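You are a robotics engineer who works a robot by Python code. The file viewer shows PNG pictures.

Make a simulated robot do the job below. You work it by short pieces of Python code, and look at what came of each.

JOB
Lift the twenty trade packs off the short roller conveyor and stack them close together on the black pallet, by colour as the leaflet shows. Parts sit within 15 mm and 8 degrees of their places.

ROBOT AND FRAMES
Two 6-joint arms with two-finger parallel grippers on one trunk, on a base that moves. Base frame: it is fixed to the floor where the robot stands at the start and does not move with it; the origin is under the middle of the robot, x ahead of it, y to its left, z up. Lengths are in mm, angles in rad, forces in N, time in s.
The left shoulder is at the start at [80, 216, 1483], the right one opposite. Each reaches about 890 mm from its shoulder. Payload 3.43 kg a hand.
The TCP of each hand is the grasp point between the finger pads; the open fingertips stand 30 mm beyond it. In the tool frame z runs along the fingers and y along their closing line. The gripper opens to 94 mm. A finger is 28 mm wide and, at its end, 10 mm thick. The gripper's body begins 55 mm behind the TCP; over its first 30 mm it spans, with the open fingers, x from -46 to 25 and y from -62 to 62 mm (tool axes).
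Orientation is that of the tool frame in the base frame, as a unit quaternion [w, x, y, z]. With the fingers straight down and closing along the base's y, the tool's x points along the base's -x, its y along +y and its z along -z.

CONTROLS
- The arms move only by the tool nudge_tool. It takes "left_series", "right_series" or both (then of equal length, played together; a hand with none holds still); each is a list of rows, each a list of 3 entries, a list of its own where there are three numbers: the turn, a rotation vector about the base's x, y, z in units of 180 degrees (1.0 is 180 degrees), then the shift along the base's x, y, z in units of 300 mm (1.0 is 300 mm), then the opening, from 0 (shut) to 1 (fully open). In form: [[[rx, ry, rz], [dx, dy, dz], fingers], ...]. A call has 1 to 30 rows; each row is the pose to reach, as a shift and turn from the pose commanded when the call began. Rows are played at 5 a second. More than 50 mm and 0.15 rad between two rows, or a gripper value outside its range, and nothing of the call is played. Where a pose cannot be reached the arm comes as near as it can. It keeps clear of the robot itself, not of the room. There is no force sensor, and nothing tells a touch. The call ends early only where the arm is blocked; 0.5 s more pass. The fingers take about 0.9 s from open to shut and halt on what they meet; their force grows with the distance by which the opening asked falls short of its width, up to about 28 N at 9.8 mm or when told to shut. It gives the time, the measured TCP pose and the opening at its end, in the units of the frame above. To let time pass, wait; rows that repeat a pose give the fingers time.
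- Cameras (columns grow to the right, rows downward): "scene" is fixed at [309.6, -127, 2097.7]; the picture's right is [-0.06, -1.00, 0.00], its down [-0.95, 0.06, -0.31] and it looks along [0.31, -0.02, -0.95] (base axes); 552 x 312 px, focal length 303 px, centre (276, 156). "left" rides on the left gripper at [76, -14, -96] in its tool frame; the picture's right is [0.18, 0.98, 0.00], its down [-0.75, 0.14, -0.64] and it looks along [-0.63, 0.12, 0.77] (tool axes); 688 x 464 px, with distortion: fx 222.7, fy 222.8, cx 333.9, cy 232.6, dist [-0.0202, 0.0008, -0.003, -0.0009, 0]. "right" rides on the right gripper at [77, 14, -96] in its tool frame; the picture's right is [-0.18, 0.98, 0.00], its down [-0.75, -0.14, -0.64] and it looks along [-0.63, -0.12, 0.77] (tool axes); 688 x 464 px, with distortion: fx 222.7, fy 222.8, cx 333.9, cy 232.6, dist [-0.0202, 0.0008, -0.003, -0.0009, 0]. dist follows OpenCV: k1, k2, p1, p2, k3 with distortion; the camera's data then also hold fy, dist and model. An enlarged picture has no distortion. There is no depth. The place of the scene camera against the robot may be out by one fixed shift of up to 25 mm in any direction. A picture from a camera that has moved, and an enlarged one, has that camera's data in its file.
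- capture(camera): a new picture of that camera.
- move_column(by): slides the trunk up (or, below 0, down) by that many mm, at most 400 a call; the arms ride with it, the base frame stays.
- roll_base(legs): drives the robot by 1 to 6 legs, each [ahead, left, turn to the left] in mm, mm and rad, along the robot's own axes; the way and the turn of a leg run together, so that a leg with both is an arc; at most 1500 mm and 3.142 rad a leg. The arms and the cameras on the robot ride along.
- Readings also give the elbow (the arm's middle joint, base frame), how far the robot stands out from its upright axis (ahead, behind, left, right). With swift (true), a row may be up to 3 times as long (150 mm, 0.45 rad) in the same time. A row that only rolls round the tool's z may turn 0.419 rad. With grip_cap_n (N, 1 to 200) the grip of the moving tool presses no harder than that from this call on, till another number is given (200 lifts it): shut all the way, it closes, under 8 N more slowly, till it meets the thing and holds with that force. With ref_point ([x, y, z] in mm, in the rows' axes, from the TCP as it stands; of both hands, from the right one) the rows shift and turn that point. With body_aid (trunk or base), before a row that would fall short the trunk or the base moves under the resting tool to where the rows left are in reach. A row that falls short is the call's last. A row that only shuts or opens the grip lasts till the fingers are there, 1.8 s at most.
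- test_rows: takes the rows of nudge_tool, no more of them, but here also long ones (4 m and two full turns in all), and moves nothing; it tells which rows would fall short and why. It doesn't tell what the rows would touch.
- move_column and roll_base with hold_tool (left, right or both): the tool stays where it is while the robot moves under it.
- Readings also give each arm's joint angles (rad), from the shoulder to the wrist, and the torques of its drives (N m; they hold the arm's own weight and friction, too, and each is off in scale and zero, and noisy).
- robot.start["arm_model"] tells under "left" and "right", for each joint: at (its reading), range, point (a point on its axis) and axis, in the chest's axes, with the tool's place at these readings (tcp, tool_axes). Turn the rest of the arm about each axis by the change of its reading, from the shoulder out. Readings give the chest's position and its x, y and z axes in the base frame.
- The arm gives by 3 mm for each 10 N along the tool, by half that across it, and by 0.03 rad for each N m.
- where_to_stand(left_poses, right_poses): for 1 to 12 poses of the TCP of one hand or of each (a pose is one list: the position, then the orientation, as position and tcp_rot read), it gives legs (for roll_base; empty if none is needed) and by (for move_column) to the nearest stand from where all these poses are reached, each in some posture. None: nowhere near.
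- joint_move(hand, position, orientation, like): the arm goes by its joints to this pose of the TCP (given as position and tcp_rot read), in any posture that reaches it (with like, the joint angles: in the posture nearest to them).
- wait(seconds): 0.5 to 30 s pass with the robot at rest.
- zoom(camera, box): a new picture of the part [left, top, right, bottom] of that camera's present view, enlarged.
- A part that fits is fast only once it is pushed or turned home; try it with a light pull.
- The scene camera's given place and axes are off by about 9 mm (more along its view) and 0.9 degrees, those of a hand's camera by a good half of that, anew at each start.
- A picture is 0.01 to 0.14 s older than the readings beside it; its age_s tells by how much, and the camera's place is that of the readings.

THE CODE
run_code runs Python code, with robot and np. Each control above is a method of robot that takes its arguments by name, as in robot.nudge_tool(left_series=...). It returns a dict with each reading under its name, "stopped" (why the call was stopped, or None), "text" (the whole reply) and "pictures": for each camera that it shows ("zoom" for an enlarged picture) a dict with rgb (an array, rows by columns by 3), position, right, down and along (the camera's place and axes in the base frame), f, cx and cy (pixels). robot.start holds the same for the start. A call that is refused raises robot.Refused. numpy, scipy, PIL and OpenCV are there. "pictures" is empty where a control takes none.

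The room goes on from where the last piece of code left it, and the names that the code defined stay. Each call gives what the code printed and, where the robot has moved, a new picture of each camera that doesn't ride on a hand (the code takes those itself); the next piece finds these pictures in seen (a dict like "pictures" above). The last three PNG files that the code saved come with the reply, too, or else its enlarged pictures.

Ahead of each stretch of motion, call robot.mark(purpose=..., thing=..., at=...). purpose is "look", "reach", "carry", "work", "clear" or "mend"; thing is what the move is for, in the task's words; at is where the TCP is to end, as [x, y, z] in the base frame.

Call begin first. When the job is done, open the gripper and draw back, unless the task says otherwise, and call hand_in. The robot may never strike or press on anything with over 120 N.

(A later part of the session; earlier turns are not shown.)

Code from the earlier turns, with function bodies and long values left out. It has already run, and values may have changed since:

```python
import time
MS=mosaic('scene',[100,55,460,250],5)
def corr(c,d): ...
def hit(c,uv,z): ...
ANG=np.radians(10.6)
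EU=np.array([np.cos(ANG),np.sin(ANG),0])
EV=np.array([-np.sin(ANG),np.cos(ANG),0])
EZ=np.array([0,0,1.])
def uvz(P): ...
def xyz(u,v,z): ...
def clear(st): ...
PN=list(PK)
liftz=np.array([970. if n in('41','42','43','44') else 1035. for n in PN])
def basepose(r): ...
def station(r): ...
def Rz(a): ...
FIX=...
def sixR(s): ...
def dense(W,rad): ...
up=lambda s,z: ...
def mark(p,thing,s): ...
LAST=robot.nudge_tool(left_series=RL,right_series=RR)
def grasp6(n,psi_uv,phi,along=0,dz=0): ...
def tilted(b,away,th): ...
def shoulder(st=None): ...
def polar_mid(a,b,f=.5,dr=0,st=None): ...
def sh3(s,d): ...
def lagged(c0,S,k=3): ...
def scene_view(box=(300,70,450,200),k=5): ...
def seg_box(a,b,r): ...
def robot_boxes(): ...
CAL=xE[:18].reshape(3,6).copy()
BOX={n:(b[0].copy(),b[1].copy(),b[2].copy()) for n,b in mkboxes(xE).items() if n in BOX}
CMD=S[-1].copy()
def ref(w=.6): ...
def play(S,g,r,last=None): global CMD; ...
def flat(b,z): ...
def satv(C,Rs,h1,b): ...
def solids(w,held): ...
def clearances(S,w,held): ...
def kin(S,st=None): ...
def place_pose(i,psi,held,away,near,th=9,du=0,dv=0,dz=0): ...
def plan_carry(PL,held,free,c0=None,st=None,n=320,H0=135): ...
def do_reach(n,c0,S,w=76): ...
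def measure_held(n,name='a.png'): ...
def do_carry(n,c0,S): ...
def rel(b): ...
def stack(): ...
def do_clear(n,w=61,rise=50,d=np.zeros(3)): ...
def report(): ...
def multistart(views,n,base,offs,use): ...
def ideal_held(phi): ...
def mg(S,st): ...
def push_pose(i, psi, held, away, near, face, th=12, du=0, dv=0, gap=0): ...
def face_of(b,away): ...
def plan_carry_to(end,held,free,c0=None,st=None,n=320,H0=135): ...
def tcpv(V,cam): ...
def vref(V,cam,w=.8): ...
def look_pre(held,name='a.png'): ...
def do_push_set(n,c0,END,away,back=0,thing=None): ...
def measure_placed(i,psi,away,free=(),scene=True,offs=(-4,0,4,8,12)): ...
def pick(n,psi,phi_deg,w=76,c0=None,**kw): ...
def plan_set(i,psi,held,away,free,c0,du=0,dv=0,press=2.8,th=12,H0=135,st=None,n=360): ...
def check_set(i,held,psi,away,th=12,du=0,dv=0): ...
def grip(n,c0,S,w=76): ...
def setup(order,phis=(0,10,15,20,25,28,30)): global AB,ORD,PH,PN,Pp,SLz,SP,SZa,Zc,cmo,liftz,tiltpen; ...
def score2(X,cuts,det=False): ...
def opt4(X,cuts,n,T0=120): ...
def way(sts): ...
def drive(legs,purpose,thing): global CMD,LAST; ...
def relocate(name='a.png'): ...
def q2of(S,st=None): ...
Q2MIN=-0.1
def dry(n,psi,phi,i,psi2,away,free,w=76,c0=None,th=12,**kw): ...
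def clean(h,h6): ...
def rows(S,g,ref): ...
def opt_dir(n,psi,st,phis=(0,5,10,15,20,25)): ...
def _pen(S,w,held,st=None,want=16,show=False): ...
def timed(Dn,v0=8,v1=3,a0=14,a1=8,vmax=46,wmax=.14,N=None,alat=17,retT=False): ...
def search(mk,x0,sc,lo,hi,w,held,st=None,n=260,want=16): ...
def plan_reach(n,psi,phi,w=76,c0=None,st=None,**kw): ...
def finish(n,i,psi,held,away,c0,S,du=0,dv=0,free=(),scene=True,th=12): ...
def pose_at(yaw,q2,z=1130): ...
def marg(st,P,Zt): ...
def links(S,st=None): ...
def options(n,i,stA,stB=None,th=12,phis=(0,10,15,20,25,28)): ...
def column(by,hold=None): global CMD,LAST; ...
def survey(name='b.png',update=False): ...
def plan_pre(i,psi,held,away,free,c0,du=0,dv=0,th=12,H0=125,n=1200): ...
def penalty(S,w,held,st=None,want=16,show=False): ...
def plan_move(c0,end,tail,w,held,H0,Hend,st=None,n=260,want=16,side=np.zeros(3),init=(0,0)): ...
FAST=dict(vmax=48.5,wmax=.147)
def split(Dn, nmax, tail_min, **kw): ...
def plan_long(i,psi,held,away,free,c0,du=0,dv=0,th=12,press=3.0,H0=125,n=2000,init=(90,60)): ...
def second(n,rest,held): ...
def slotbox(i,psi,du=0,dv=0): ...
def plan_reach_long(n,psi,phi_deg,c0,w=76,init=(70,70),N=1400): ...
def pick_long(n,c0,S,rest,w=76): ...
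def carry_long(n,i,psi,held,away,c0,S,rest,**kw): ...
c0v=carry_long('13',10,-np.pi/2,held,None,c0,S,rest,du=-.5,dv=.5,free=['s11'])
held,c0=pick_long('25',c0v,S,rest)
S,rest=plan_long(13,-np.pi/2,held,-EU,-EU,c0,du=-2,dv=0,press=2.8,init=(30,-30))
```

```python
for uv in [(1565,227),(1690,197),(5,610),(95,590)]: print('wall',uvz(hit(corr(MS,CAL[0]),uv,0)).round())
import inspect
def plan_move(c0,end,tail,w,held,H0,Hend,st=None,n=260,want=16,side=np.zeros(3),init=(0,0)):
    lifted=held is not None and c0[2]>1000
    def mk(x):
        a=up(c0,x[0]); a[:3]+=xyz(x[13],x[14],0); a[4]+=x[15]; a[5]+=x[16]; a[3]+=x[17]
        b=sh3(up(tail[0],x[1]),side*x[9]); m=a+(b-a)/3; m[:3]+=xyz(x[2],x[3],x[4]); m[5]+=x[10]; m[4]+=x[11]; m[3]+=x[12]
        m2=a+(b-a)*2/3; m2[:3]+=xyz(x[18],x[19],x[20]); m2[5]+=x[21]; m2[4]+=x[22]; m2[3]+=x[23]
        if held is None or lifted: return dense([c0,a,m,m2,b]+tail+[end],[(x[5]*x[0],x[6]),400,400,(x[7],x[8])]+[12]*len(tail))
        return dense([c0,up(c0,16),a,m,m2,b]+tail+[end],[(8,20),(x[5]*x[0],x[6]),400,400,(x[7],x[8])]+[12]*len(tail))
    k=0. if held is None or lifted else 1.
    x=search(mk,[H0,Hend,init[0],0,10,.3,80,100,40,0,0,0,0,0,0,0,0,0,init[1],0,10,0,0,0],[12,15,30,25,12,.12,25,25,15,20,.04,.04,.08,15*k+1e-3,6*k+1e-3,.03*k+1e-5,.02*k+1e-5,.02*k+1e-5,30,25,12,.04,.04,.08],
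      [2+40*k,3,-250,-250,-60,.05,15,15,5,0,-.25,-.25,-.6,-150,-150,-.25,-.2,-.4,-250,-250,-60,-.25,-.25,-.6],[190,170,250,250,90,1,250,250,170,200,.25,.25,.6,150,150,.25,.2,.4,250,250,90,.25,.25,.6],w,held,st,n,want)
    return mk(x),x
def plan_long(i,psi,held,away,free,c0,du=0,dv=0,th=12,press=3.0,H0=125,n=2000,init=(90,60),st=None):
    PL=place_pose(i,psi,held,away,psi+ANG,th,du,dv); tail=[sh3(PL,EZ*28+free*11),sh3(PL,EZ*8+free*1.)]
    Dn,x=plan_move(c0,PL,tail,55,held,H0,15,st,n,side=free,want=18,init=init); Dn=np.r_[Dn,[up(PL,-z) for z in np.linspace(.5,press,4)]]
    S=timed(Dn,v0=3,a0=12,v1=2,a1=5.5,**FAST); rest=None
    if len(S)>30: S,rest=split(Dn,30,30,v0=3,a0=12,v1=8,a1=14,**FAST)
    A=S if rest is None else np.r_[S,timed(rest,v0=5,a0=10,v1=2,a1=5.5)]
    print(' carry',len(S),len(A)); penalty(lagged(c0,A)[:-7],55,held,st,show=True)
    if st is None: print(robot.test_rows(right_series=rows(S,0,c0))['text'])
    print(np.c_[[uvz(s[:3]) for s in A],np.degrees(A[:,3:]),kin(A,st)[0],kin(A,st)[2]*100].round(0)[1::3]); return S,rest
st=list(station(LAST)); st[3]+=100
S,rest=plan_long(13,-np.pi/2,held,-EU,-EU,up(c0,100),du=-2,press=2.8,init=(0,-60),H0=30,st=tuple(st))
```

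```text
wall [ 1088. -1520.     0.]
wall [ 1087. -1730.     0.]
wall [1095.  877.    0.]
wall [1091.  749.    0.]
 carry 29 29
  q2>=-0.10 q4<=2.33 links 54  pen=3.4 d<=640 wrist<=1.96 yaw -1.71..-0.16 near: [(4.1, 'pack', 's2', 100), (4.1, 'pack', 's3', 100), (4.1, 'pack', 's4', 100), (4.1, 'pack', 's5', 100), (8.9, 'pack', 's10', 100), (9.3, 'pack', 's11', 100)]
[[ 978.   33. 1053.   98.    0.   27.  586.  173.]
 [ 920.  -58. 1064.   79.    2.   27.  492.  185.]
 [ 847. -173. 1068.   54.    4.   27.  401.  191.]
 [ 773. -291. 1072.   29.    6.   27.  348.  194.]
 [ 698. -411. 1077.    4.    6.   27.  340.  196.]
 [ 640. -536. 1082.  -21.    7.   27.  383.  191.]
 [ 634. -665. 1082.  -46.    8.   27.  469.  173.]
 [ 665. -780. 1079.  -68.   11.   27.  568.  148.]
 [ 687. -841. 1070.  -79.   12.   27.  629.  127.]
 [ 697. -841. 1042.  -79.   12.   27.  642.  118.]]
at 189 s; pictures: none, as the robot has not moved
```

```python
mark('carry','tan trade pack to its place on the pallet',S[-1])
off0=c0-CMD; column(100); c1=CMD+off0; print(c1-up(c0,100))
penalty(lagged(c1,S)[:-7],55,held,show=True)
c0v=carry_long('25',13,-np.pi/2,held,-EU,c1,S,rest,du=-2,free=['s11'])
```

```text
190.6 None [ 289.974  -23.238    0.41  1454.   ] [ 0.25   3.976 -0.989 -0.002  0.001 -0.   ] [710.0, 410.0, 707.0, 371.0] [-785.0, 55.0]
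[ 0.   0.  -0.7  0.   0.   0. ]
  q2>=-0.10 q4<=2.34 links 54  pen=3.4 d<=639 wrist<=1.96 yaw -1.72..-0.16 near: [(4.1, 'pack', 's2', 100), (4.1, 'pack', 's3', 100), (4.1, 'pack', 's4', 100), (4.1, 'pack', 's5', 100), (8.9, 'pack', 's10', 100), (9.3, 'pack', 's11', 100)]
 t=196.7 stopped=None w=54.6 err uvz=[-4.8  1.   2.1] ang=[-0.04  0.1   0.08] reading-cam=[ 4.2 -0.8  0.3] chest z=1451.7 q=[1.62, 0.764, 0.0, 0.939, 0.016, -1.19, 0.408]
  cam shift [ 3.  -2.8  0.4] [-0.3 -0.9  0.9]
  in hand: along 7.0 top 12.1 pitch 26.96 roll -0.13
  off aim [-1.6 -1.8 -0.3] [-0.08 -0.07  0.02] pressed by 2.5 {'h': (71, 0.94), 's3': (6, 1.0), 's7': (57, 0.68), 's9': (69, 0.8), 's11': (63, 0.81)}
  clearances when open {('pack', 's5'): 0.8, ('pack', 's4'): 0.8, ('pack', 's3'): 0.7, ('pack', 's2'): 0.7} torques [0.61, 22.8, 0.21, 7.23, 0.2, 0.29, 0.09]
 t=198.7 stopped=None w=61.0 err uvz=[-3.2  0.2  1.3] ang=[0.11 0.1  0.19] reading-cam=[ 1.3  0.8 -1.6] chest z=1452.4 q=[1.62, 0.78, 0.0, 1.068, 0.014, -1.333, 0.41]
  cam shift [ 1.5 -1.8 -1. ] [-0.2 -0.5  0.3]
  cam shift [-0.2 -0.4 -0.7] [0.1 0.1 0.1]
   {'P': (60, 0.95), 's13': (47, 1.0), 's11': (59, 0.76)}
  s5: du +0.5 dv +0.1 yaw -0.1;  s4: du +0.6 dv +0.2 yaw -0.1;  s3: du +1.6 dv -4.5 yaw -0.0;  s2: du -1.0 dv -6.9 yaw +0.1;  s1: du +0.1 dv -1.5 yaw -0.0;  s0: du -0.7 dv -3.9 yaw +0.1;  s7: du +2.8 dv -0.5 yaw -0.1;  s6: du +0.8 dv +0.4 yaw +0.1;  s9: du +2.5 dv +1.2 yaw +0.2;  s8: du +2.6 dv +0.4 yaw +0.1;  s11: du +0.2 dv -2.3 yaw +0.4;  s10: du +0.3 dv +0.5 yaw -0.3;  s13: du -2.5 dv -2.4 yaw +0.3;
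at 199 s; pictures: scene, c.png, a.png, b.png
```

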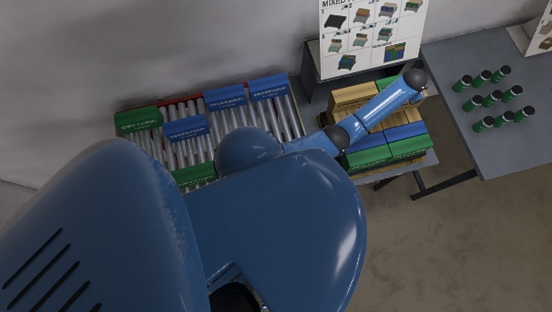

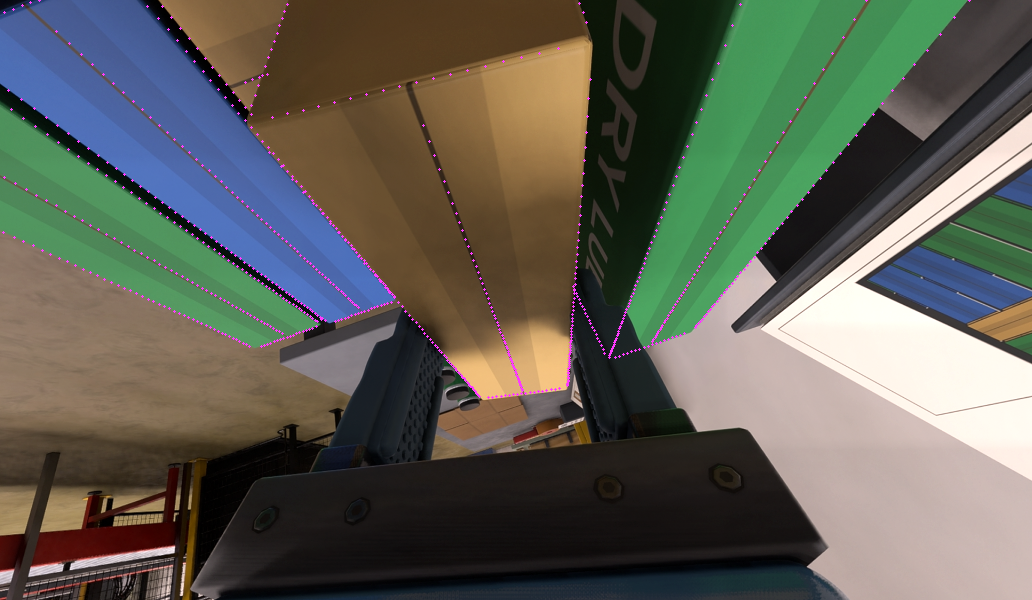

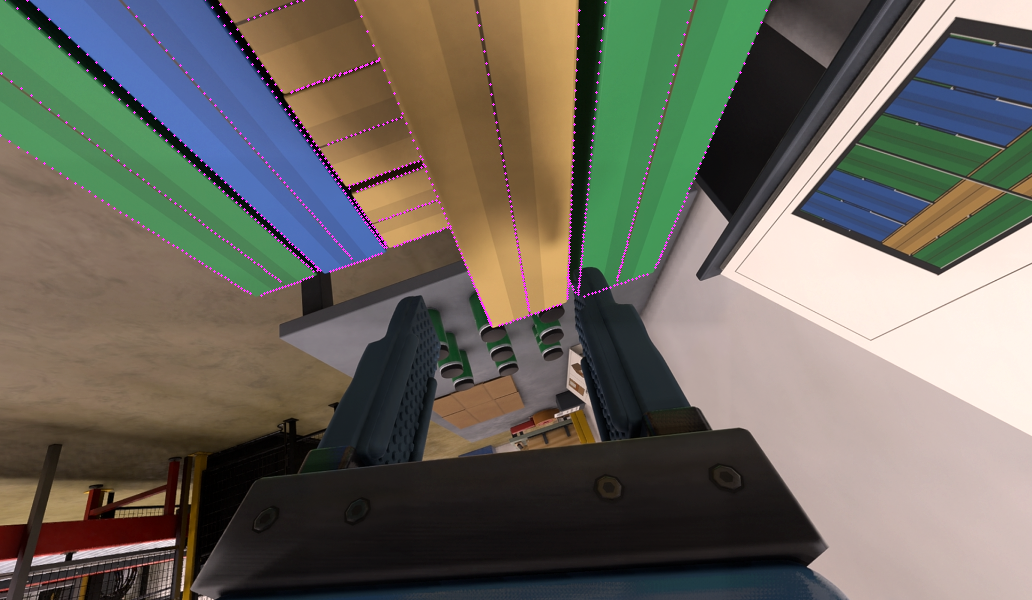

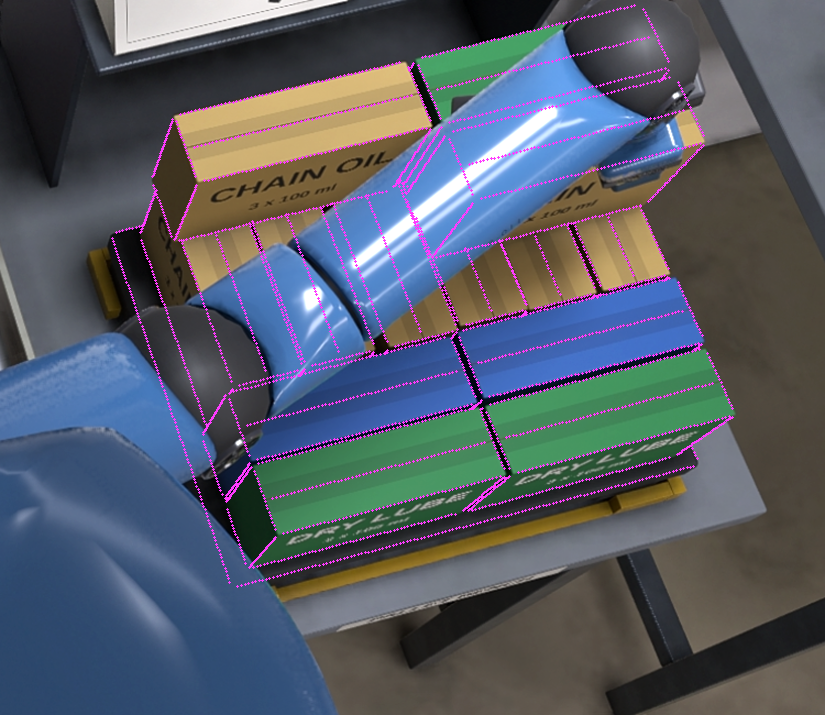

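```python
def reach_high(n,psi,phi,c0,cz,w=76,init=(60,60)):
    DZ=LAST['chest position'][2]-cz; G=grasp6(n,psi,np.radians(phi),dz=.7); PRE=up(G,42+DZ)
    Dn,x=plan_move(c0,PRE,[up(PRE,.5)],w,None,10,3,None,n=1200,want=26,init=init); S=timed(Dn,v0=8,a0=16,v1=8,a1=12,**FAST)
    print(len(S)); penalty(lagged(c0,S),w,None,show=True); r=robot.test_rows(right_series=rows(S,w,c0)[:30])['text']; print(r); assert r.startswith('every row is in reach') and len(S)<=30
    return G,S
G,S=reach_high('15',np.pi/2,28,c0v,1355)
mark('reach','green trade pack on the conveyor',G); play(S,76,c0v); column(1355-LAST['chest position'][2]); c0=relocate()
S=timed(dense([c0,up(G,25),G],[15])); print(kin(S)[0],robot.test_rows(right_series=rows(S,76,c0))['text'])
```

```text
26
  q2>=0.10 q4<=2.20 links 66  pen=0.0 d<=650 wrist<=1.91 yaw -1.62..0.15 near: []
every row is in reach
 t=204.4 stopped=None w=75.7 err uvz=[ 0.4  3.1 -0.5] ang=[-0.02 -0.06  0.14] reading-cam=[ 0.4 -1.4  0.2] chest z=1452.4 q=[-0.152, 0.864, 0.0, 0.846, 0.41, -1.436, -0.99]
206.1 None [ 289.587  -23.674    0.41  1355.9  ] [ 0.838  3.424  1.825 -0.003 -0.001  0.004] [788.0, 410.0, 707.0, 371.0] [-688.0, 152.0]
  cam shift [-0.  -0.8  0.4] [-0.3  1.7  0.3]
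   {'15': (76, 0.99), '12': (27, 0.93)}
  seen-cmd [1.6 2.3 2.2] [-0.25 -0.11  0.21]
[653.113 657.918 661.78  663.827] every row is in reach
at 206 s; pictures: scene, a.png
```

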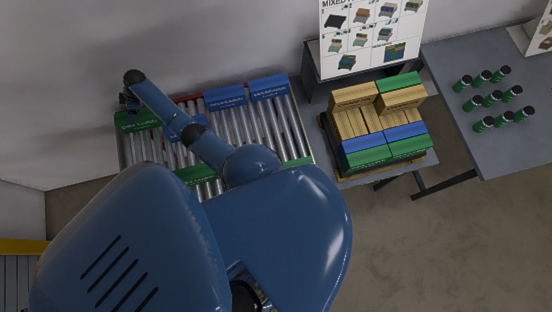

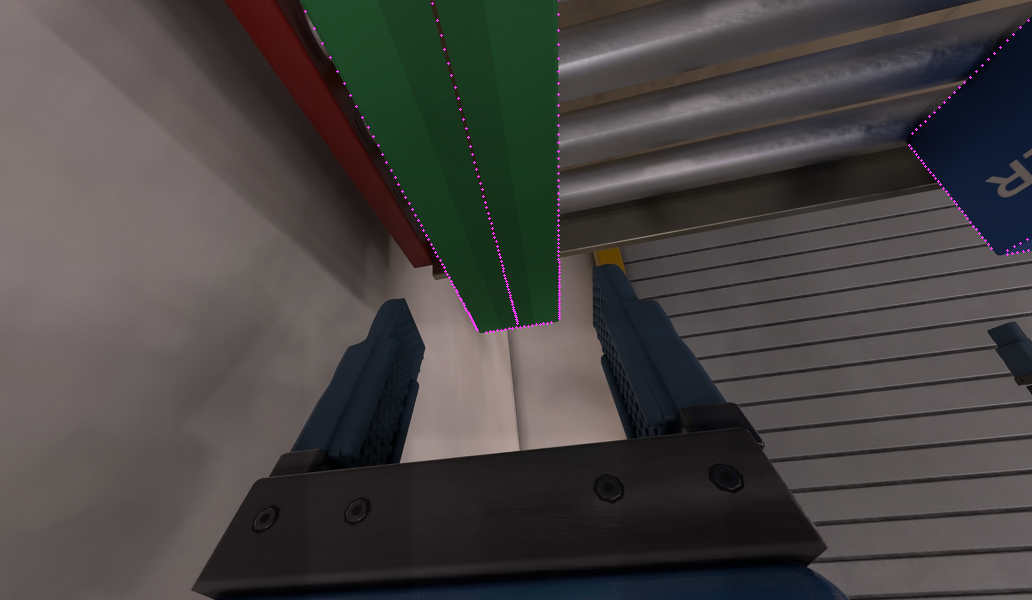

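```python
held,c0=grip('15',c0,S)
B=survey()
for n in ('s10','s11','s13'): BOX[n]=B[n]
setup([19,18,17,16,15,14],phis=(0,5,10,15,20,25,28)); liftz[:]=[1050 if n!='41' else 1000 for n in PN]; t=time.time()
ST0=np.array(station(LAST)); ST0[3]=1440
for X0,c0_ in [([[222,-110,.4,1425]],[]),([[200,-130,.3,1425],[260,-80,.35,1425]],[4]),([[222,-110,.4,1400],[260,-80,.35,1400]],[2]),([[260,-80,.35,1425],[180,-170,.3,1425]],[1])]:
  for rep in range(2):
    f,X,c=opt4(X0,np.array(c0_,int),7000,60); print(round(f),c,X.round(2).tolist(),[round(clear(x)) for x in X],'\n   ',score2(X,c,True),round(time.time()-t))
```

```text
t=208.6 stopped=None w=54.8 err uvz=[-0.9 -0.  -3.4] ang=[ 0.32  0.13 -0.29] reading-cam=[ 0.2 -0.3  0.4] chest z=1355.9 q=[-0.15, 0.871, 0.0, 0.691, 0.417, -1.309, -1.054]
  cam shift [0.5 0.8 1.6] [ 1.1  1.1 -0.5]
  3dof: lateral 0.2 along 9.1 top below tcp 9.5 pitch 27.77 yaw 0.17 roll 0.13
  6dof: lateral -0.4 along 10.4 top below tcp 9.6 pitch 29.38 yaw 0.28 roll 0.14
  moved [-0.6  1.6  0. ] (50, 0.6) (44, 0.84)
  seen - aim [-0.2  0.6 -1.4]
  cam shift [-0.1  0.  -0. ] [ 0.2  0.  -0.1]
  s5: +0.8 -0.1 +0.0 (33, 0.97);  s4: +0.8 +0.2 -0.0 (33, 0.97);  s3: +1.7 -4.6 -0.0 (33, 1.0);  s2: -0.8 -6.8 +0.2 (63, 1.0);  s1: +0.2 -1.6 -0.0 (60, 1.0);  s0: -0.6 -3.9 +0.1 (99, 0.99);  s7: +2.8 -0.6 -0.1 (94, 0.99);  s6: +0.8 +0.3 +0.1 (128, 0.99);  s9: +2.5 +1.1 +0.2 (144, 0.99);  s8: +2.6 +0.4 +0.1 (166, 1.0);  s11: +0.6 -1.4 -0.1 (108, 1.0);  s10: +0.7 +0.8 -0.4 (165, 0.98);  s13: -2.3 -1.3 +0.2 (166, 0.99);(103, 0.87)
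558 [] [[225.43, -109.61, 0.41, 1439.22]] [35] 
    [('35', 19, 0, 0, 1, 25), ('45', 18, 0, 0, 6, 10), ('22', 17, 0, 0, 31, 28), ('41', 16, 0, 0, 0, 25), ('24', 15, 0, 0, 23, 28), ('12', 14, 0, 0, 17, 25)] 16
560 [] [[223.95, -112.99, 0.42, 1439.16]] [35] 
    [('35', 19, 0, 0, 2, 25), ('45', 18, 0, 0, 7, 10), ('22', 17, 0, 0, 31, 25), ('41', 16, 0, 0, 0, 25), ('24', 15, 0, 0, 23, 28), ('12', 14, 0, 0, 17, 25)] 33
154 [3] [[217.7, -90.51, 0.3, 1347.15], [217.7, -90.51, 0.3, 1459.84]] [41, 41] 
    [('35', 19, 0, 0, 15, 25), ('45', 18, 0, 1, 18, 15), ('22', 17, 1, 1, 51, 28), ('41', 16, 1, 1, 14, 25), ('24', 15, 1, 1, 17, 25), ('12', 14, 1, 1, 25, 20)] 50
154 [4] [[225.2, -86.66, 0.28, 1355.42], [224.3, -86.66, 0.28, 1459.18]] [38, 38] 
    [('35', 19, 0, 0, 14, 25), ('45', 18, 0, 0, 16, 20), ('22', 17, 1, 1, 51, 28), ('41', 16, 1, 1, 14, 25), ('24', 15, 1, 1, 19, 25), ('12', 14, 1, 1, 24, 20)] 68
154 [3] [[210.42, -95.57, 0.35, 1349.16], [210.3, -94.82, 0.35, 1458.41]] [45, 46] 
    [('35', 19, 0, 0, 14, 25), ('45', 18, 0, 1, 17, 15), ('22', 17, 1, 1, 50, 28), ('41', 16, 1, 1, 14, 25), ('24', 15, 1, 1, 19, 25), ('12', 14, 1, 1, 25, 25)] 86
445 [5] [[185.44, -134.37, 0.46, 1463.27], [256.37, -91.37, 0.38, 1463.27]] [36, 38] 
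    [('24', 19, 0, 0, 1, 25), ('12', 18, 0, 0, 36, 25), ('41', 17, 0, 1, 9, 20), ('22', 16, 1, 1, 39, 25), ('45', 15, 1, 1, 14, 20), ('35', 14, 1, 1, 15, 20)] 102
154 [3] [[209.15, -97.49, 0.35, 1350.64], [209.15, -97.49, 0.35, 1460.99]] [45, 45] 
    [('35', 19, 0, 0, 14, 25), ('45', 18, 0, 1, 17, 10), ('22', 17, 1, 1, 52, 28), ('41', 16, 1, 1, 14, 25), ('24', 15, 1, 1, 17, 25), ('12', 14, 1, 1, 26, 20)] 120
154 [3] [[217.85, -90.05, 0.31, 1349.35], [217.85, -90.05, 0.3, 1460.72]] [41, 41] 
    [('35', 19, 0, 0, 15, 25), ('45', 18, 0, 1, 17, 15), ('22', 17, 1, 1, 52, 28), ('41', 16, 1, 1, 14, 25), ('24', 15, 1, 1, 17, 25), ('12', 14, 1, 1, 26, 20)] 138
at 209 s; pictures: scene, c.png, b.png
```

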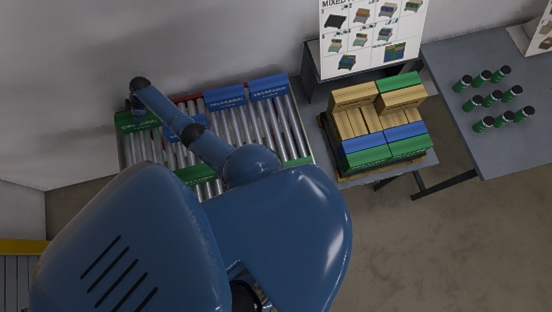

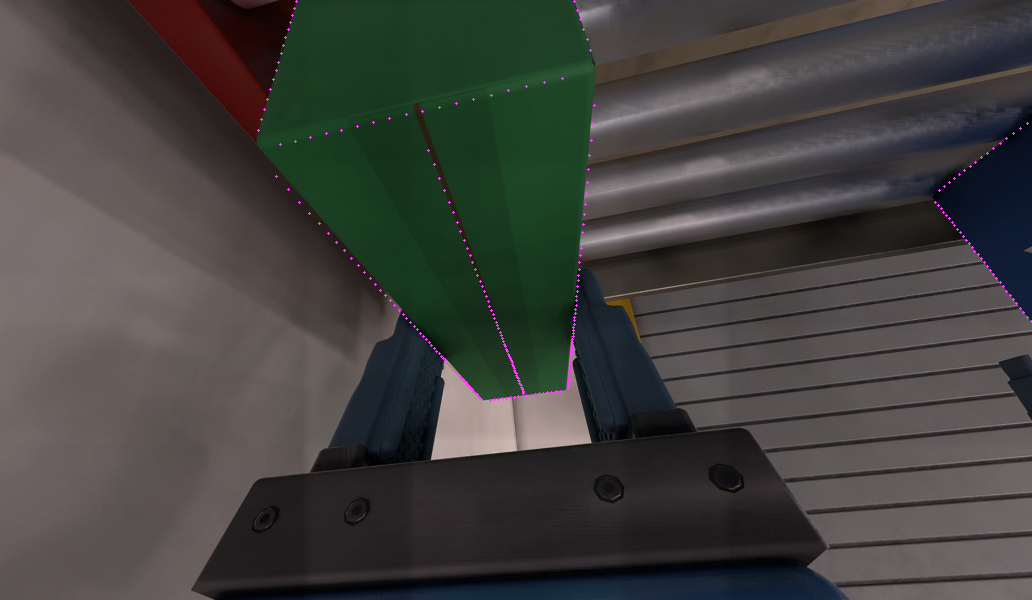

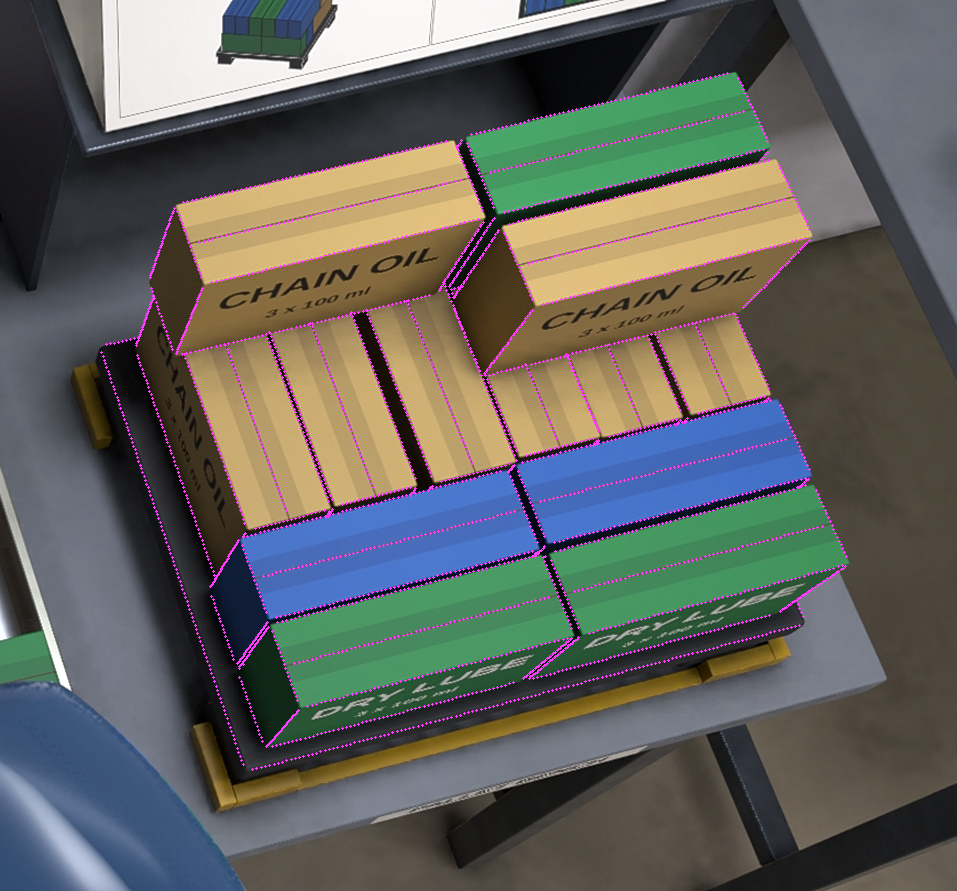

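```python
print(station(LAST), CMD, c0, held)
```

```text
(np.float64(289.7219402276403), np.float64(-23.49568791782087), np.float64(0.40959845010284757), 1355.9) [913.756 410.19  932.352   1.737   0.      0.489] [913.457 410.777 930.993   1.739   0.001   0.487] (array([18.16 ,  0.   , 57.041]), array([[-0.   , -0.885, -0.465],
       [-1.   ,  0.   ,  0.   ],
       [ 0.   ,  0.465, -0.885]]))
at 209 s; pictures: none, as the robot has not moved
```

```python
S_lo,rest_lo=plan_long(12,-np.pi/2,held,-EU,-EU+EV*.8,c0,du=-1,dv=2,press=2.8,init=(0,-60),H0=135)
print('rest',None if rest_lo is None else len(rest_lo))
st=list(station(LAST)); st[3]+=100
S_hi,rest_hi=plan_long(12,-np.pi/2,held,-EU,-EU+EV*.8,up(c0,100),du=-1,dv=2,press=2.8,init=(0,-60),H0=30,st=tuple(st))
print('rest',None if rest_hi is None else len(rest_hi))
```

```text
carry 30 37
  q2>=-0.03 q4<=2.49 links 39  pen=60.6 d<=665 wrist<=2.02 yaw -1.58..0.15 near: [(-0.0, 'pack', 'conv', 0), (4.0, 'pack', 's0', 100), (4.0, 'pack', 's1', 100), (4.0, 'pack', 's2', 100), (8.2, 'pack', 's10', 100), (8.9, 'pack', 's13', 100), (9.0, 'pack', 's11', 100)]
every row is in reach
[[ 974.  236.  962.  100.    1.   28.  656.  141.]
 [ 976.  237. 1050.   99.    4.   27.  644.  163.]
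 [ 969.  166. 1062.   81.    4.   29.  571.  174.]
 [ 948.   58. 1060.   56.    4.   33.  475.  178.]
 [ 905.  -71. 1056.   31.    7.   34.  384.  184.]
 [ 843. -203. 1050.   11.   12.   33.  319.  190.]
 [ 771. -329. 1046.   -9.   18.   31.  294.  195.]
 [ 695. -441. 1051.  -34.   19.   29.  294.  199.]
 [ 634. -512. 1063.  -59.   15.   28.  295.  201.]
 [ 621. -583. 1073.  -78.   12.   28.  344.  201.]
 [ 653. -614. 1072.  -79.   12.   28.  384.  196.]
 [ 696. -648. 1055.  -79.   12.   28.  437.  184.]]
rest 57
 carry 30 30
  q2>=-0.10 q4<=2.45 links 66  pen=0.0 d<=665 wrist<=1.95 yaw -1.51..0.15 near: [(3.9, 'pack', 's0', 100), (3.9, 'pack', 's1', 100), (3.9, 'pack', 's2', 100), (8.1, 'pack', 's10', 100), (8.8, 'pack', 's13', 100), (9.0, 'pack', 's11', 100)]
[[ 971.  214. 1044.   95.    0.   28.  643.  141.]
 [ 959.  112. 1052.   74.    2.   27.  565.  156.]
 [ 932.   -8. 1060.   49.    3.   27.  482.  166.]
 [ 884. -130. 1072.   25.    3.   26.  405.  176.]
 [ 812. -249. 1087.    0.    3.   24.  337.  187.]
 [ 733. -366. 1101.  -24.    4.   23.  303.  194.]
 [ 673. -474. 1105.  -48.    6.   24.  322.  193.]
 [ 645. -564. 1096.  -71.   10.   27.  371.  179.]
 [ 675. -631. 1076.  -79.   12.   28.  444.  164.]
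 [ 699. -650. 1045.  -79.   12.   28.  483.  152.]]
rest None
at 209 s; pictures: scene
```

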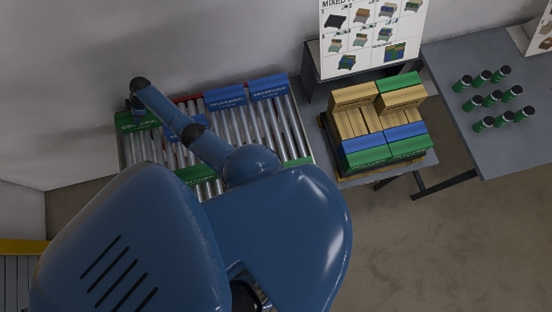

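```python
mark('carry','green trade pack to its place on the pallet',S_hi[-1]); off0=c0-CMD; column(100); c1=CMD+off0
print(LAST['right_gripper_width'])
c0v=carry_long('15',12,-np.pi/2,held,-EU,c1,S_hi,rest_hi,du=-1,dv=2,free=['s10','s13'])
```

```text
210.4 None [ 289.322  -21.284    0.41  1457.4  ] [-0.601  0.896 -4.361  0.004  0.002 -0.006] [776.0, 410.0, 707.0, 371.0] [-788.0, 52.0]
54.8
 t=216.8 stopped=None w=54.8 err uvz=[-4.4 -0.6  2.4] ang=[ 0.29 -0.1   0.08] reading-cam=[2.3 0.6 0.3] chest z=1456.3 q=[1.457, 0.243, 0.0, 1.782, -0.073, -1.506, 0.557]
  cam shift [ 2.  -1.6  0.5] [0.4 0.  0.8]
  in hand: along 9.4 top 11.4 pitch 27.83 roll 0.12
  off aim [-2.5 -2.2  0.2] [-0.1   0.14  0.28] pressed by 3.0 {'h': (66, 0.97), 's0': (6, 0.5), 's7': (9, 1.0), 's6': (62, 0.76), 's9': (32, 1.0), 's8': (70, 0.81), 's11': (9, 1.0), 's10': (62, 0.71)}
  clearances when open {('pack', 's2'): 1.4, ('pack', 's1'): 1.3, ('pack', 's0'): 1.2, ('pack', 's13'): 6.0} torques [1.03, 11.62, -0.11, 5.98, -0.05, 0.42, 0.05]
 t=218.9 stopped=None w=60.7 err uvz=[-3.9 -0.5 -2.8] ang=[ 0.27 -0.17  0.16] reading-cam=[ 1.7 -0.5 -0.6] chest z=1455.9 q=[1.456, 0.291, 0.0, 1.874, -0.075, -1.646, 0.546]
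  cam shift [ 1.6 -2.5  0.5] [-0.1 -0.3  0.3]
  cam shift [-0.2 -0.1 -0. ] [0.1 0.2 0.1]
   {'P': (58, 0.95), 's12': (68, 0.99), 's10': (64, 0.8), 's13': (183, 0.99)}
  s5: du +0.5 dv +0.1 yaw -0.1;  s4: du +0.6 dv +0.2 yaw -0.1;  s3: du +1.6 dv -4.5 yaw -0.0;  s2: du -1.0 dv -6.9 yaw +0.1;  s1: du +0.1 dv -1.5 yaw -0.0;  s0: du -0.7 dv -3.9 yaw +0.1;  s7: du +2.8 dv -0.5 yaw -0.1;  s6: du +0.8 dv +0.4 yaw +0.1;  s9: du +2.5 dv +1.2 yaw +0.2;  s8: du +2.6 dv +0.4 yaw +0.1;  s11: du +0.6 dv -1.4 yaw -0.1;  s10: du +0.2 dv +0.7 yaw -0.1;  s13: du -2.3 dv -1.0 yaw +0.1;  s12: du -3.2 dv +0.9 yaw +0.4;
at 219 s; pictures: scene, c.png, a.png, b.png
```

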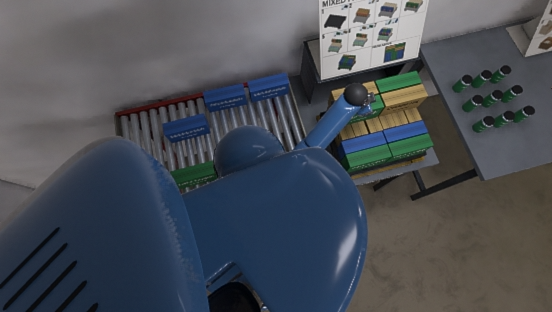

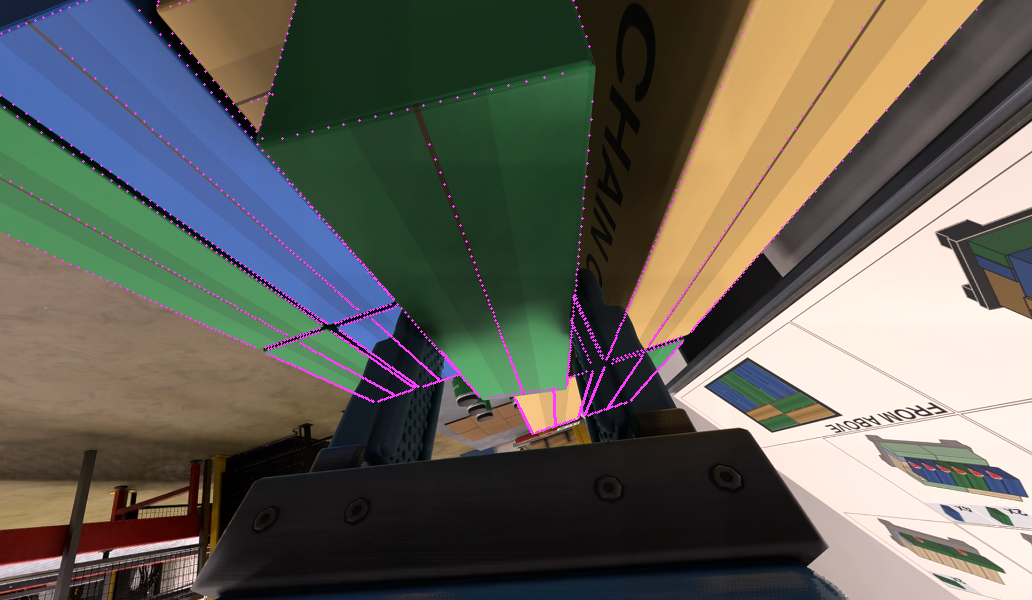

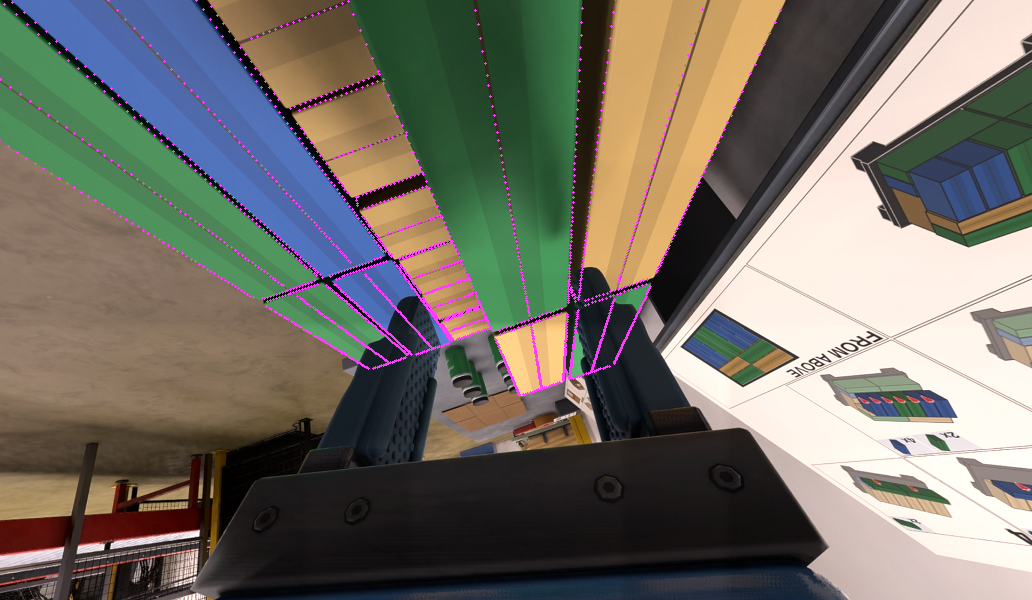

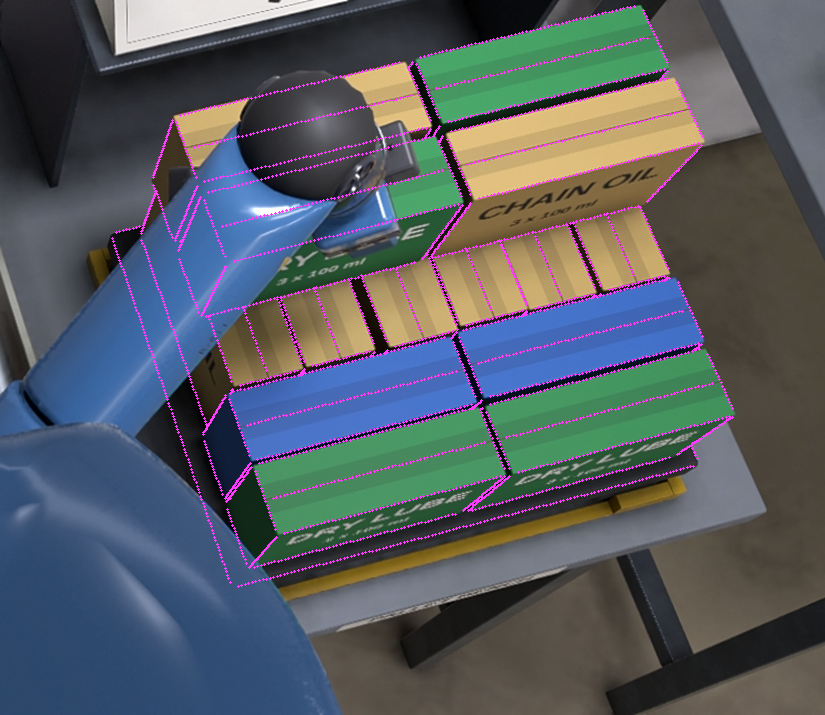

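```python
stN=station(LAST); print(stN, c0v, CMD)
for st in [stN,(210,-96,.35,1456),(210,-96,.35,1350),(210,-96,.35,1400)]:
    print('---',np.round(st,2))
    for n,i in [('35',19),('45',18),('24',19),('12',18),('22',17),('41',16),('24',15),('12',14),('35',15),('45',14)]:
        options(n,i,st)
print({k:uvz(BOX[k][0]).round(0) for k in BOX if not k.startswith('s')})
```

```text
(np.float64(289.2178368338483), np.float64(-22.383986623242397), np.float64(0.40959845010284757), 1455.9) [ 805.188 -513.219 1090.471   -1.384    0.208    0.485] [ 806.542 -510.544 1092.298   -1.386    0.209    0.484]
--- [ 289.22  -22.38    0.41 1455.9 ]
35 -> 19 0:18(90)/-86(180)  10:19(90)/-80(0)  15:21(90)/-78(0)  20:23(90)/-77(0)  25:26(90)/-77(0)  28:27(90)/-78(0)
45 -> 18 0:32(90)/30(180)  10:37(-90)/20(180)  15:41(-90)/13(180)  20:44(-90)/4(180)  25:43(-90)/-5(180)  28:42(-90)/-11(180)
24 -> 19 0:-3(90)/-86(180)  10:10(90)/-80(0)  15:17(90)/-78(0)  20:26(90)/-77(0)  25:34(90)/-77(0)  28:39(90)/-78(0)
12 -> 18 0:-5(90)/30(180)  10:22(90)/20(180)  15:38(90)/13(180)  20:56(90)/4(180)  25:75(90)/-5(180)  28:87(90)/-11(180)
22 -> 17 0:-46(90)/44(180)  10:-16(90)/45(180)  15:0(90)/43(180)  20:17(90)/42(180)  25:34(90)/41(180)  28:31(90)/40(180)
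41 -> 16 0:-44(90)/21(180)  10:-61(-90)/29(0)  15:-68(-90)/20(0)  20:-74(-90)/9(0)  25:-77(-90)/5(180)  28:-76(-90)/4(180)
24 -> 15 0:-3(90)/-2(0)  10:10(90)/8(0)  15:17(90)/14(0)  20:26(90)/15(0)  25:34(90)/3(0)  28:39(90)/-5(0)
12 -> 14 0:-5(90)/-20(180)  10:22(90)/-7(0)  15:38(90)/-0(0)  20:56(90)/7(0)  25:75(90)/10(0)  28:87(90)/1(0)
35 -> 15 0:18(90)/-2(0)  10:19(90)/8(0)  15:21(90)/14(0)  20:23(90)/15(0)  25:26(90)/3(0)  28:27(90)/-5(0)
45 -> 14 0:32(90)/-20(180)  10:37(-90)/-7(0)  15:41(-90)/-0(0)  20:44(-90)/7(0)  25:43(-90)/10(0)  28:42(-90)/1(0)
--- [ 210.    -96.      0.35 1456.  ]
35 -> 19 0:-33(90)/-34(180)  10:-27(90)/-22(0)  15:-26(90)/-18(0)  20:-26(90)/-14(0)  25:-28(90)/-12(0)  28:-29(90)/-12(0)
45 -> 18 0:-28(90)/56(180)  10:-25(-90)/64(0)  15:-26(-90)/69(0)  20:-27(-90)/72(0)  25:-30(-90)/63(0)  28:-33(-90)/57(0)
24 -> 19 0:-11(90)/-34(180)  10:5(90)/-22(0)  15:11(90)/-18(0)  20:15(90)/-14(0)  25:18(90)/-12(0)  28:20(90)/-12(0)
12 -> 18 0:-4(90)/56(180)  10:25(90)/64(0)  15:38(90)/69(0)  20:49(90)/72(0)  25:59(90)/63(0)  28:64(90)/57(0)
22 -> 17 0:-21(90)/25(180)  10:2(90)/37(0)  15:15(90)/44(0)  20:30(90)/51(0)  25:45(90)/59(0)  28:54(90)/64(0)
41 -> 16 0:-44(90)/1(180)  10:-33(-90)/16(0)  15:-30(-90)/25(0)  20:-28(-90)/34(0)  25:-27(-90)/44(0)  28:-27(-90)/50(0)
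24 -> 15 0:-11(90)/-18(180)  10:5(90)/1(0)  15:11(90)/11(0)  20:15(90)/23(0)  25:18(90)/34(0)  28:20(90)/41(0)
12 -> 14 0:-4(90)/-33(180)  10:25(90)/-10(0)  15:38(90)/3(0)  20:49(90)/17(0)  25:59(90)/29(0)  28:64(90)/25(0)
35 -> 15 0:-33(90)/-18(180)  10:-27(90)/1(0)  15:-26(90)/11(0)  20:-26(90)/23(0)  25:-28(90)/34(0)  28:-29(90)/41(0)
45 -> 14 0:-28(90)/-33(180)  10:-25(-90)/-10(0)  15:-26(-90)/3(0)  20:-27(-90)/17(0)  25:-30(-90)/29(0)  28:-33(-90)/25(0)
--- [ 210.    -96.      0.35 1350.  ]
35 -> 19 0:9(90)/-9(180)  10:15(90)/3(0)  15:17(90)/8(0)  20:17(90)/12(0)  25:16(90)/15(0)  28:15(90)/17(0)
45 -> 18 0:14(90)/-5(180)  10:17(-90)/3(0)  15:17(-90)/8(0)  20:16(-90)/15(0)  25:14(-90)/22(0)  28:12(-90)/27(0)
24 -> 19 0:2(90)/-9(180)  10:9(90)/3(0)  15:15(90)/8(0)  20:22(90)/12(0)  25:30(90)/15(0)  28:35(90)/17(0)
12 -> 18 0:-5(90)/-5(180)  10:10(90)/3(0)  15:20(90)/8(0)  20:32(90)/15(0)  25:46(90)/22(0)  28:55(90)/27(0)
22 -> 17 0:-95(90)/-39(180)  10:-74(90)/-29(0)  15:-61(90)/-22(0)  20:-47(90)/-14(0)  25:-31(90)/-4(0)  28:-21(90)/2(0)
41 -> 16 0:-155(90)/-67(0)  10:-143(-90)/-55(0)  15:-136(-90)/-47(0)  20:-127(-90)/-37(0)  25:-118(-90)/-26(0)  28:-113(-90)/-19(0)
24 -> 15 0:2(90)/-93(180)  10:9(90)/-78(0)  15:15(90)/-69(0)  20:22(90)/-57(0)  25:30(90)/-44(0)  28:35(90)/-36(0)
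12 -> 14 0:-5(90)/-115(180)  10:10(90)/-98(0)  15:20(90)/-87(0)  20:32(90)/-74(0)  25:46(90)/-59(0)  28:55(90)/-49(0)
35 -> 15 0:9(90)/-93(180)  10:15(90)/-78(0)  15:17(90)/-69(0)  20:17(90)/-57(0)  25:16(90)/-44(0)  28:15(90)/-36(0)
45 -> 14 0:14(90)/-115(180)  10:17(-90)/-98(0)  15:17(-90)/-87(0)  20:16(-90)/-74(0)  25:14(-90)/-59(0)  28:12(-90)/-49(0)
--- [ 210.    -96.      0.35 1400.  ]
35 -> 19 0:-9(90)/-19(180)  10:-3(90)/-7(0)  15:-2(90)/-2(0)  20:-2(90)/2(0)  25:-3(90)/4(0)  28:-4(90)/5(0)
45 -> 18 0:-5(90)/22(180)  10:-1(-90)/30(0)  15:-2(-90)/36(0)  20:-3(-90)/42(0)  25:-5(-90)/49(0)  28:-7(-90)/54(0)
24 -> 19 0:14(90)/-19(180)  10:30(90)/-7(0)  15:37(90)/-2(0)  20:42(90)/2(0)  25:45(90)/4(0)  28:47(90)/5(0)
12 -> 18 0:21(90)/22(180)  10:39(90)/30(0)  15:50(90)/36(0)  20:62(90)/42(0)  25:76(90)/49(0)  28:85(90)/54(0)
22 -> 17 0:-61(90)/-10(180)  10:-39(90)/1(0)  15:-26(90)/8(0)  20:-11(90)/16(0)  25:4(90)/25(0)  28:14(90)/30(0)
41 -> 16 0:-100(90)/-36(180)  10:-89(-90)/-23(0)  15:-84(-90)/-14(0)  20:-79(-90)/-4(0)  25:-74(-90)/6(0)  28:-72(-90)/13(0)
24 -> 15 0:14(90)/-58(180)  10:30(90)/-42(0)  15:37(90)/-31(0)  20:42(90)/-20(0)  25:45(90)/-8(0)  28:47(90)/0(0)
12 -> 14 0:21(90)/-77(180)  10:39(90)/-57(0)  15:50(90)/-45(0)  20:62(90)/-31(0)  25:76(90)/-16(0)  28:85(90)/-7(0)
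35 -> 15 0:-9(90)/-58(180)  10:-3(90)/-42(0)  15:-2(90)/-31(0)  20:-2(90)/-20(0)  25:-3(90)/-8(0)  28:-4(90)/0(0)
45 -> 14 0:-5(90)/-77(180)  10:-1(-90)/-57(0)  15:-2(-90)/-45(0)  20:-3(-90)/-31(0)  25:-5(-90)/-16(0)  28:-7(-90)/-7(0)
{'12': array([661., 248., 872.]), '24': array([879.,  46., 872.]), '22': array([660.,  48., 872.]), '35': array([ 981., -149.,  872.]), '45': array([ 983., -350.,  872.]), '41': array([ 578., -346.,  872.]), 'P': array([ 661., -755.,  821.])}
at 219 s; pictures: none, as the robot has not moved
```

```python
print(Q2MIN, FAST, {k:(uvz(b[0]).round(0),b[2]) for k,b in FIX.items()})
```

```text
-0.1 {'vmax': 48.5, 'wmax': 0.147} {'shelf': (array([1000., -760.,  880.]), array([115., 260., 125.])), 'leaf': (array([1000., -760., 1200.]), array([115., 240., 250.])), 'conv': (array([775., -50., 780.]), array([315. , 410. ,  42.4])), 'stop': (array([ 775., -455.,  800.]), array([300.,   6.,  55.])), 'wall': (array([1190.,    0., 1000.]), array([ 100., 1500., 1000.])), 'deck': (array([ 661., -755.,  811.]), array([160., 200.,  20.]))}
at 219 s; pictures: none, as the robot has not moved
```

```python
PH=np.radians([0,10,15,20,25,28])
def PZ(S): return S[:,:3]@Rz(-ANG).T,sixR(S)[:,:,2]@Rz(-ANG).T
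PK={n:[[PZ(np.array([g,up(g,115)])) for p in(np.pi/2,-np.pi/2) for g in [grasp6(n,p,phi)]] for phi in PH] for n in ['35','45','22','41','24','12']}
PLc={i:[[PZ(np.array([g,up(g,48)])) for p in(0,np.pi) for g in [place_pose(i,p,ideal_held(phi),None if i==19 else EV,ANG,12)]] for phi in PH] for i in range(14,20)}
def stackPZ(D): return np.array([[a[0] for a in r] for r in D]),np.array([[a[1] for a in r] for r in D])
PKa={k:stackPZ(v) for k,v in PK.items()}; PLa={k:stackPZ(v) for k,v in PLc.items()}
def mg(A,st): return marg(st,A[0],A[1]).min(-1).max(-1)
def evalplan(x,plan,show=False):
    out=[]
    for n,i,a,b in plan:
        m1=mg(PKa[n],(*x[:3],x[3+a])); m2=mg(PLa[i],(*x[:3],x[3+b])); m=np.minimum(m1,m2); k=m.argmax(); out.append(m[k])
        if show: print('  ',n,i,'phi',round(np.degrees(PH[k])),m1[k].round(),m2[k].round())
    return min(out)
from scipy.optimize import differential_evolution
plans={'A':[('35',19,0,0),('45',18,0,1),('22',17,1,1),('41',16,1,1),('24',15,1,1),('12',14,1,1)],
 'one':[('35',19,0,0),('45',18,0,0),('22',17,0,0),('41',16,0,0),('24',15,0,0),('12',14,0,0)]}
for k,plan in plans.items():
    r=differential_evolution(lambda x:-min(evalplan(x,plan),clear(x[:3])-25),[(120,330),(-250,50),(-.2,.7),(1250,1505),(1350,1505)],seed=1,maxiter=60,popsize=14,tol=.002)
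    print(k,r.x.round(2),-r.fun,'clear',clear(r.x[:3])); evalplan(r.x,plan,True)
```

```text
A [ 215.68  -86.71    0.38 1320.21 1493.77] 10.866437825186381 clear 55.839934948184734
   35 19 phi 28 13.0 11.0
   45 18 phi 28 11.0 42.0
   22 17 phi 25 69.0 57.0
   41 16 phi 28 11.0 62.0
   24 15 phi 28 11.0 52.0
   12 14 phi 15 32.0 34.0
one [ 251.48 -108.33    0.36 1485.91 1370.19] -5.522982651927643 clear 20.968772722072814
   35 19 phi 20 -6.0 -5.0
   45 18 phi 10 -3.0 68.0
   22 17 phi 20 54.0 58.0
   41 16 phi 28 -6.0 50.0
   24 15 phi 28 32.0 36.0
   12 14 phi 15 32.0 16.0
at 219 s; pictures: none, as the robot has not moved
```

```python
S3=(212,-92,.365)
legs=way([S3]); print(clear(S3))
evalplan(np.r_[S3,1335,1490],plans['A'],True)
# hand clearance during the drive
b0=basepose(LAST); H=[]
for t_ in np.linspace(0,1,12):
    l=np.array(legs[0])*t_; th=l[2]; V=np.eye(2) if abs(th)<1e-6 else np.array([[np.sin(th),-(1-np.cos(th))],[1-np.cos(th),np.sin(th)]])/th
    b=np.r_[b0[:2]+Rz(b0[2])[:2,:2]@V@l[:2],b0[2]+th]
    H.append(np.r_[np.r_[b[:2],0]+Rz(b[2]-b0[2])@(c0v[:3]-np.r_[b0[:2],0]),c0v[3]+b[2]-b0[2],c0v[4:]])
H=np.array(H); print(uvz(H[0,:3]).round(),uvz(H[-1,:3]).round(),{k:round(float(v.min()),1) for k,v in clearances(H,60.5,None).items() if v.min()<60})
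print(LAST['stands out'], LAST['left_tcp position'] if 'left_tcp position' in LAST else [k for k in LAST if 'left' in k])
```

```text
legs [[-97.8, -35.3, -0.04]] clear [51]
50.64968614892632
   35 19 phi 28 25.0 14.0
   45 18 phi 28 21.0 49.0
   22 17 phi 25 68.0 65.0
   41 16 phi 25 4.0 67.0
   24 15 phi 28 7.0 51.0
   12 14 phi 20 37.0 28.0
[ 697. -653. 1090.] [ 591. -740. 1090.] {}
[315.0, 410.0, 707.0, 780.0] ['left_position', 'left_tcp_rot', 'left_gripper_width', 'left_joint angles', 'left_joint torques', 'left_elbow', 'trunk travel left (down, up)']
at 219 s; pictures: none, as the robot has not moved
```

```python
drive(legs,'reach','blue trade pack on the conveyor')
c0=relocate()
print(station(LAST))
evalplan(np.r_[station(LAST)[:3],1335,1490],plans['A'],True)
for cz in (1335,1350):
    st=(*station(LAST)[:3],cz); options('35',19,st); options('45',18,st)
```

```text
220.7 None station [ 209.845  -93.7      0.365 1455.2  ] clear 50 cam-cmd [-2.145 -0.34  -2.795  0.003 -0.002  0.   ] [314.0, 387.0, 706.0, 781.0]
  cam shift [ 0.5 -4.   0.2] [-2.3  0.7  0.9]
   {'s5': (29, 1.0), 's4': (33, 0.97), 's3': (33, 0.97), 's2': (24, 1.0), 's7': (88, 0.97), 's6': (28, 1.0), 's9': (82, 1.0), 's8': (37, 0.97), 's11': (91, 0.85), 's10': (18, 0.56), 's13': (108, 0.88), 's12': (42, 0.55)}
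  seen-cmd [-1.6 -3.8 -2.9] [ 0.18 -0.14 -0.13]
(np.float64(209.84465327714486), np.float64(-93.70016804144412), np.float64(0.364881285265504), 1455.2)
   35 19 phi 28 23.0 16.0
   45 18 phi 25 20.0 56.0
   22 17 phi 25 68.0 66.0
   41 16 phi 25 3.0 67.0
   24 15 phi 28 5.0 50.0
   12 14 phi 20 35.0 28.0
35 -> 19 0:14(90)/-10(180)  10:16(90)/2(0)  15:18(90)/7(0)  20:21(90)/11(0)  25:24(90)/14(0)  28:23(90)/16(0)
45 -> 18 0:10(90)/-10(180)  10:12(-90)/-3(0)  15:14(-90)/2(0)  20:17(-90)/9(0)  25:20(-90)/16(0)  28:20(-90)/21(0)
35 -> 19 0:12(90)/-13(180)  10:18(90)/-0(0)  15:19(90)/4(0)  20:20(90)/8(0)  25:19(90)/11(0)  28:18(90)/13(0)
45 -> 18 0:15(90)/-3(180)  10:19(-90)/5(0)  15:19(-90)/10(0)  20:18(-90)/16(0)  25:16(-90)/24(0)  28:14(-90)/29(0)
at 221 s; pictures: scene, a.png
```

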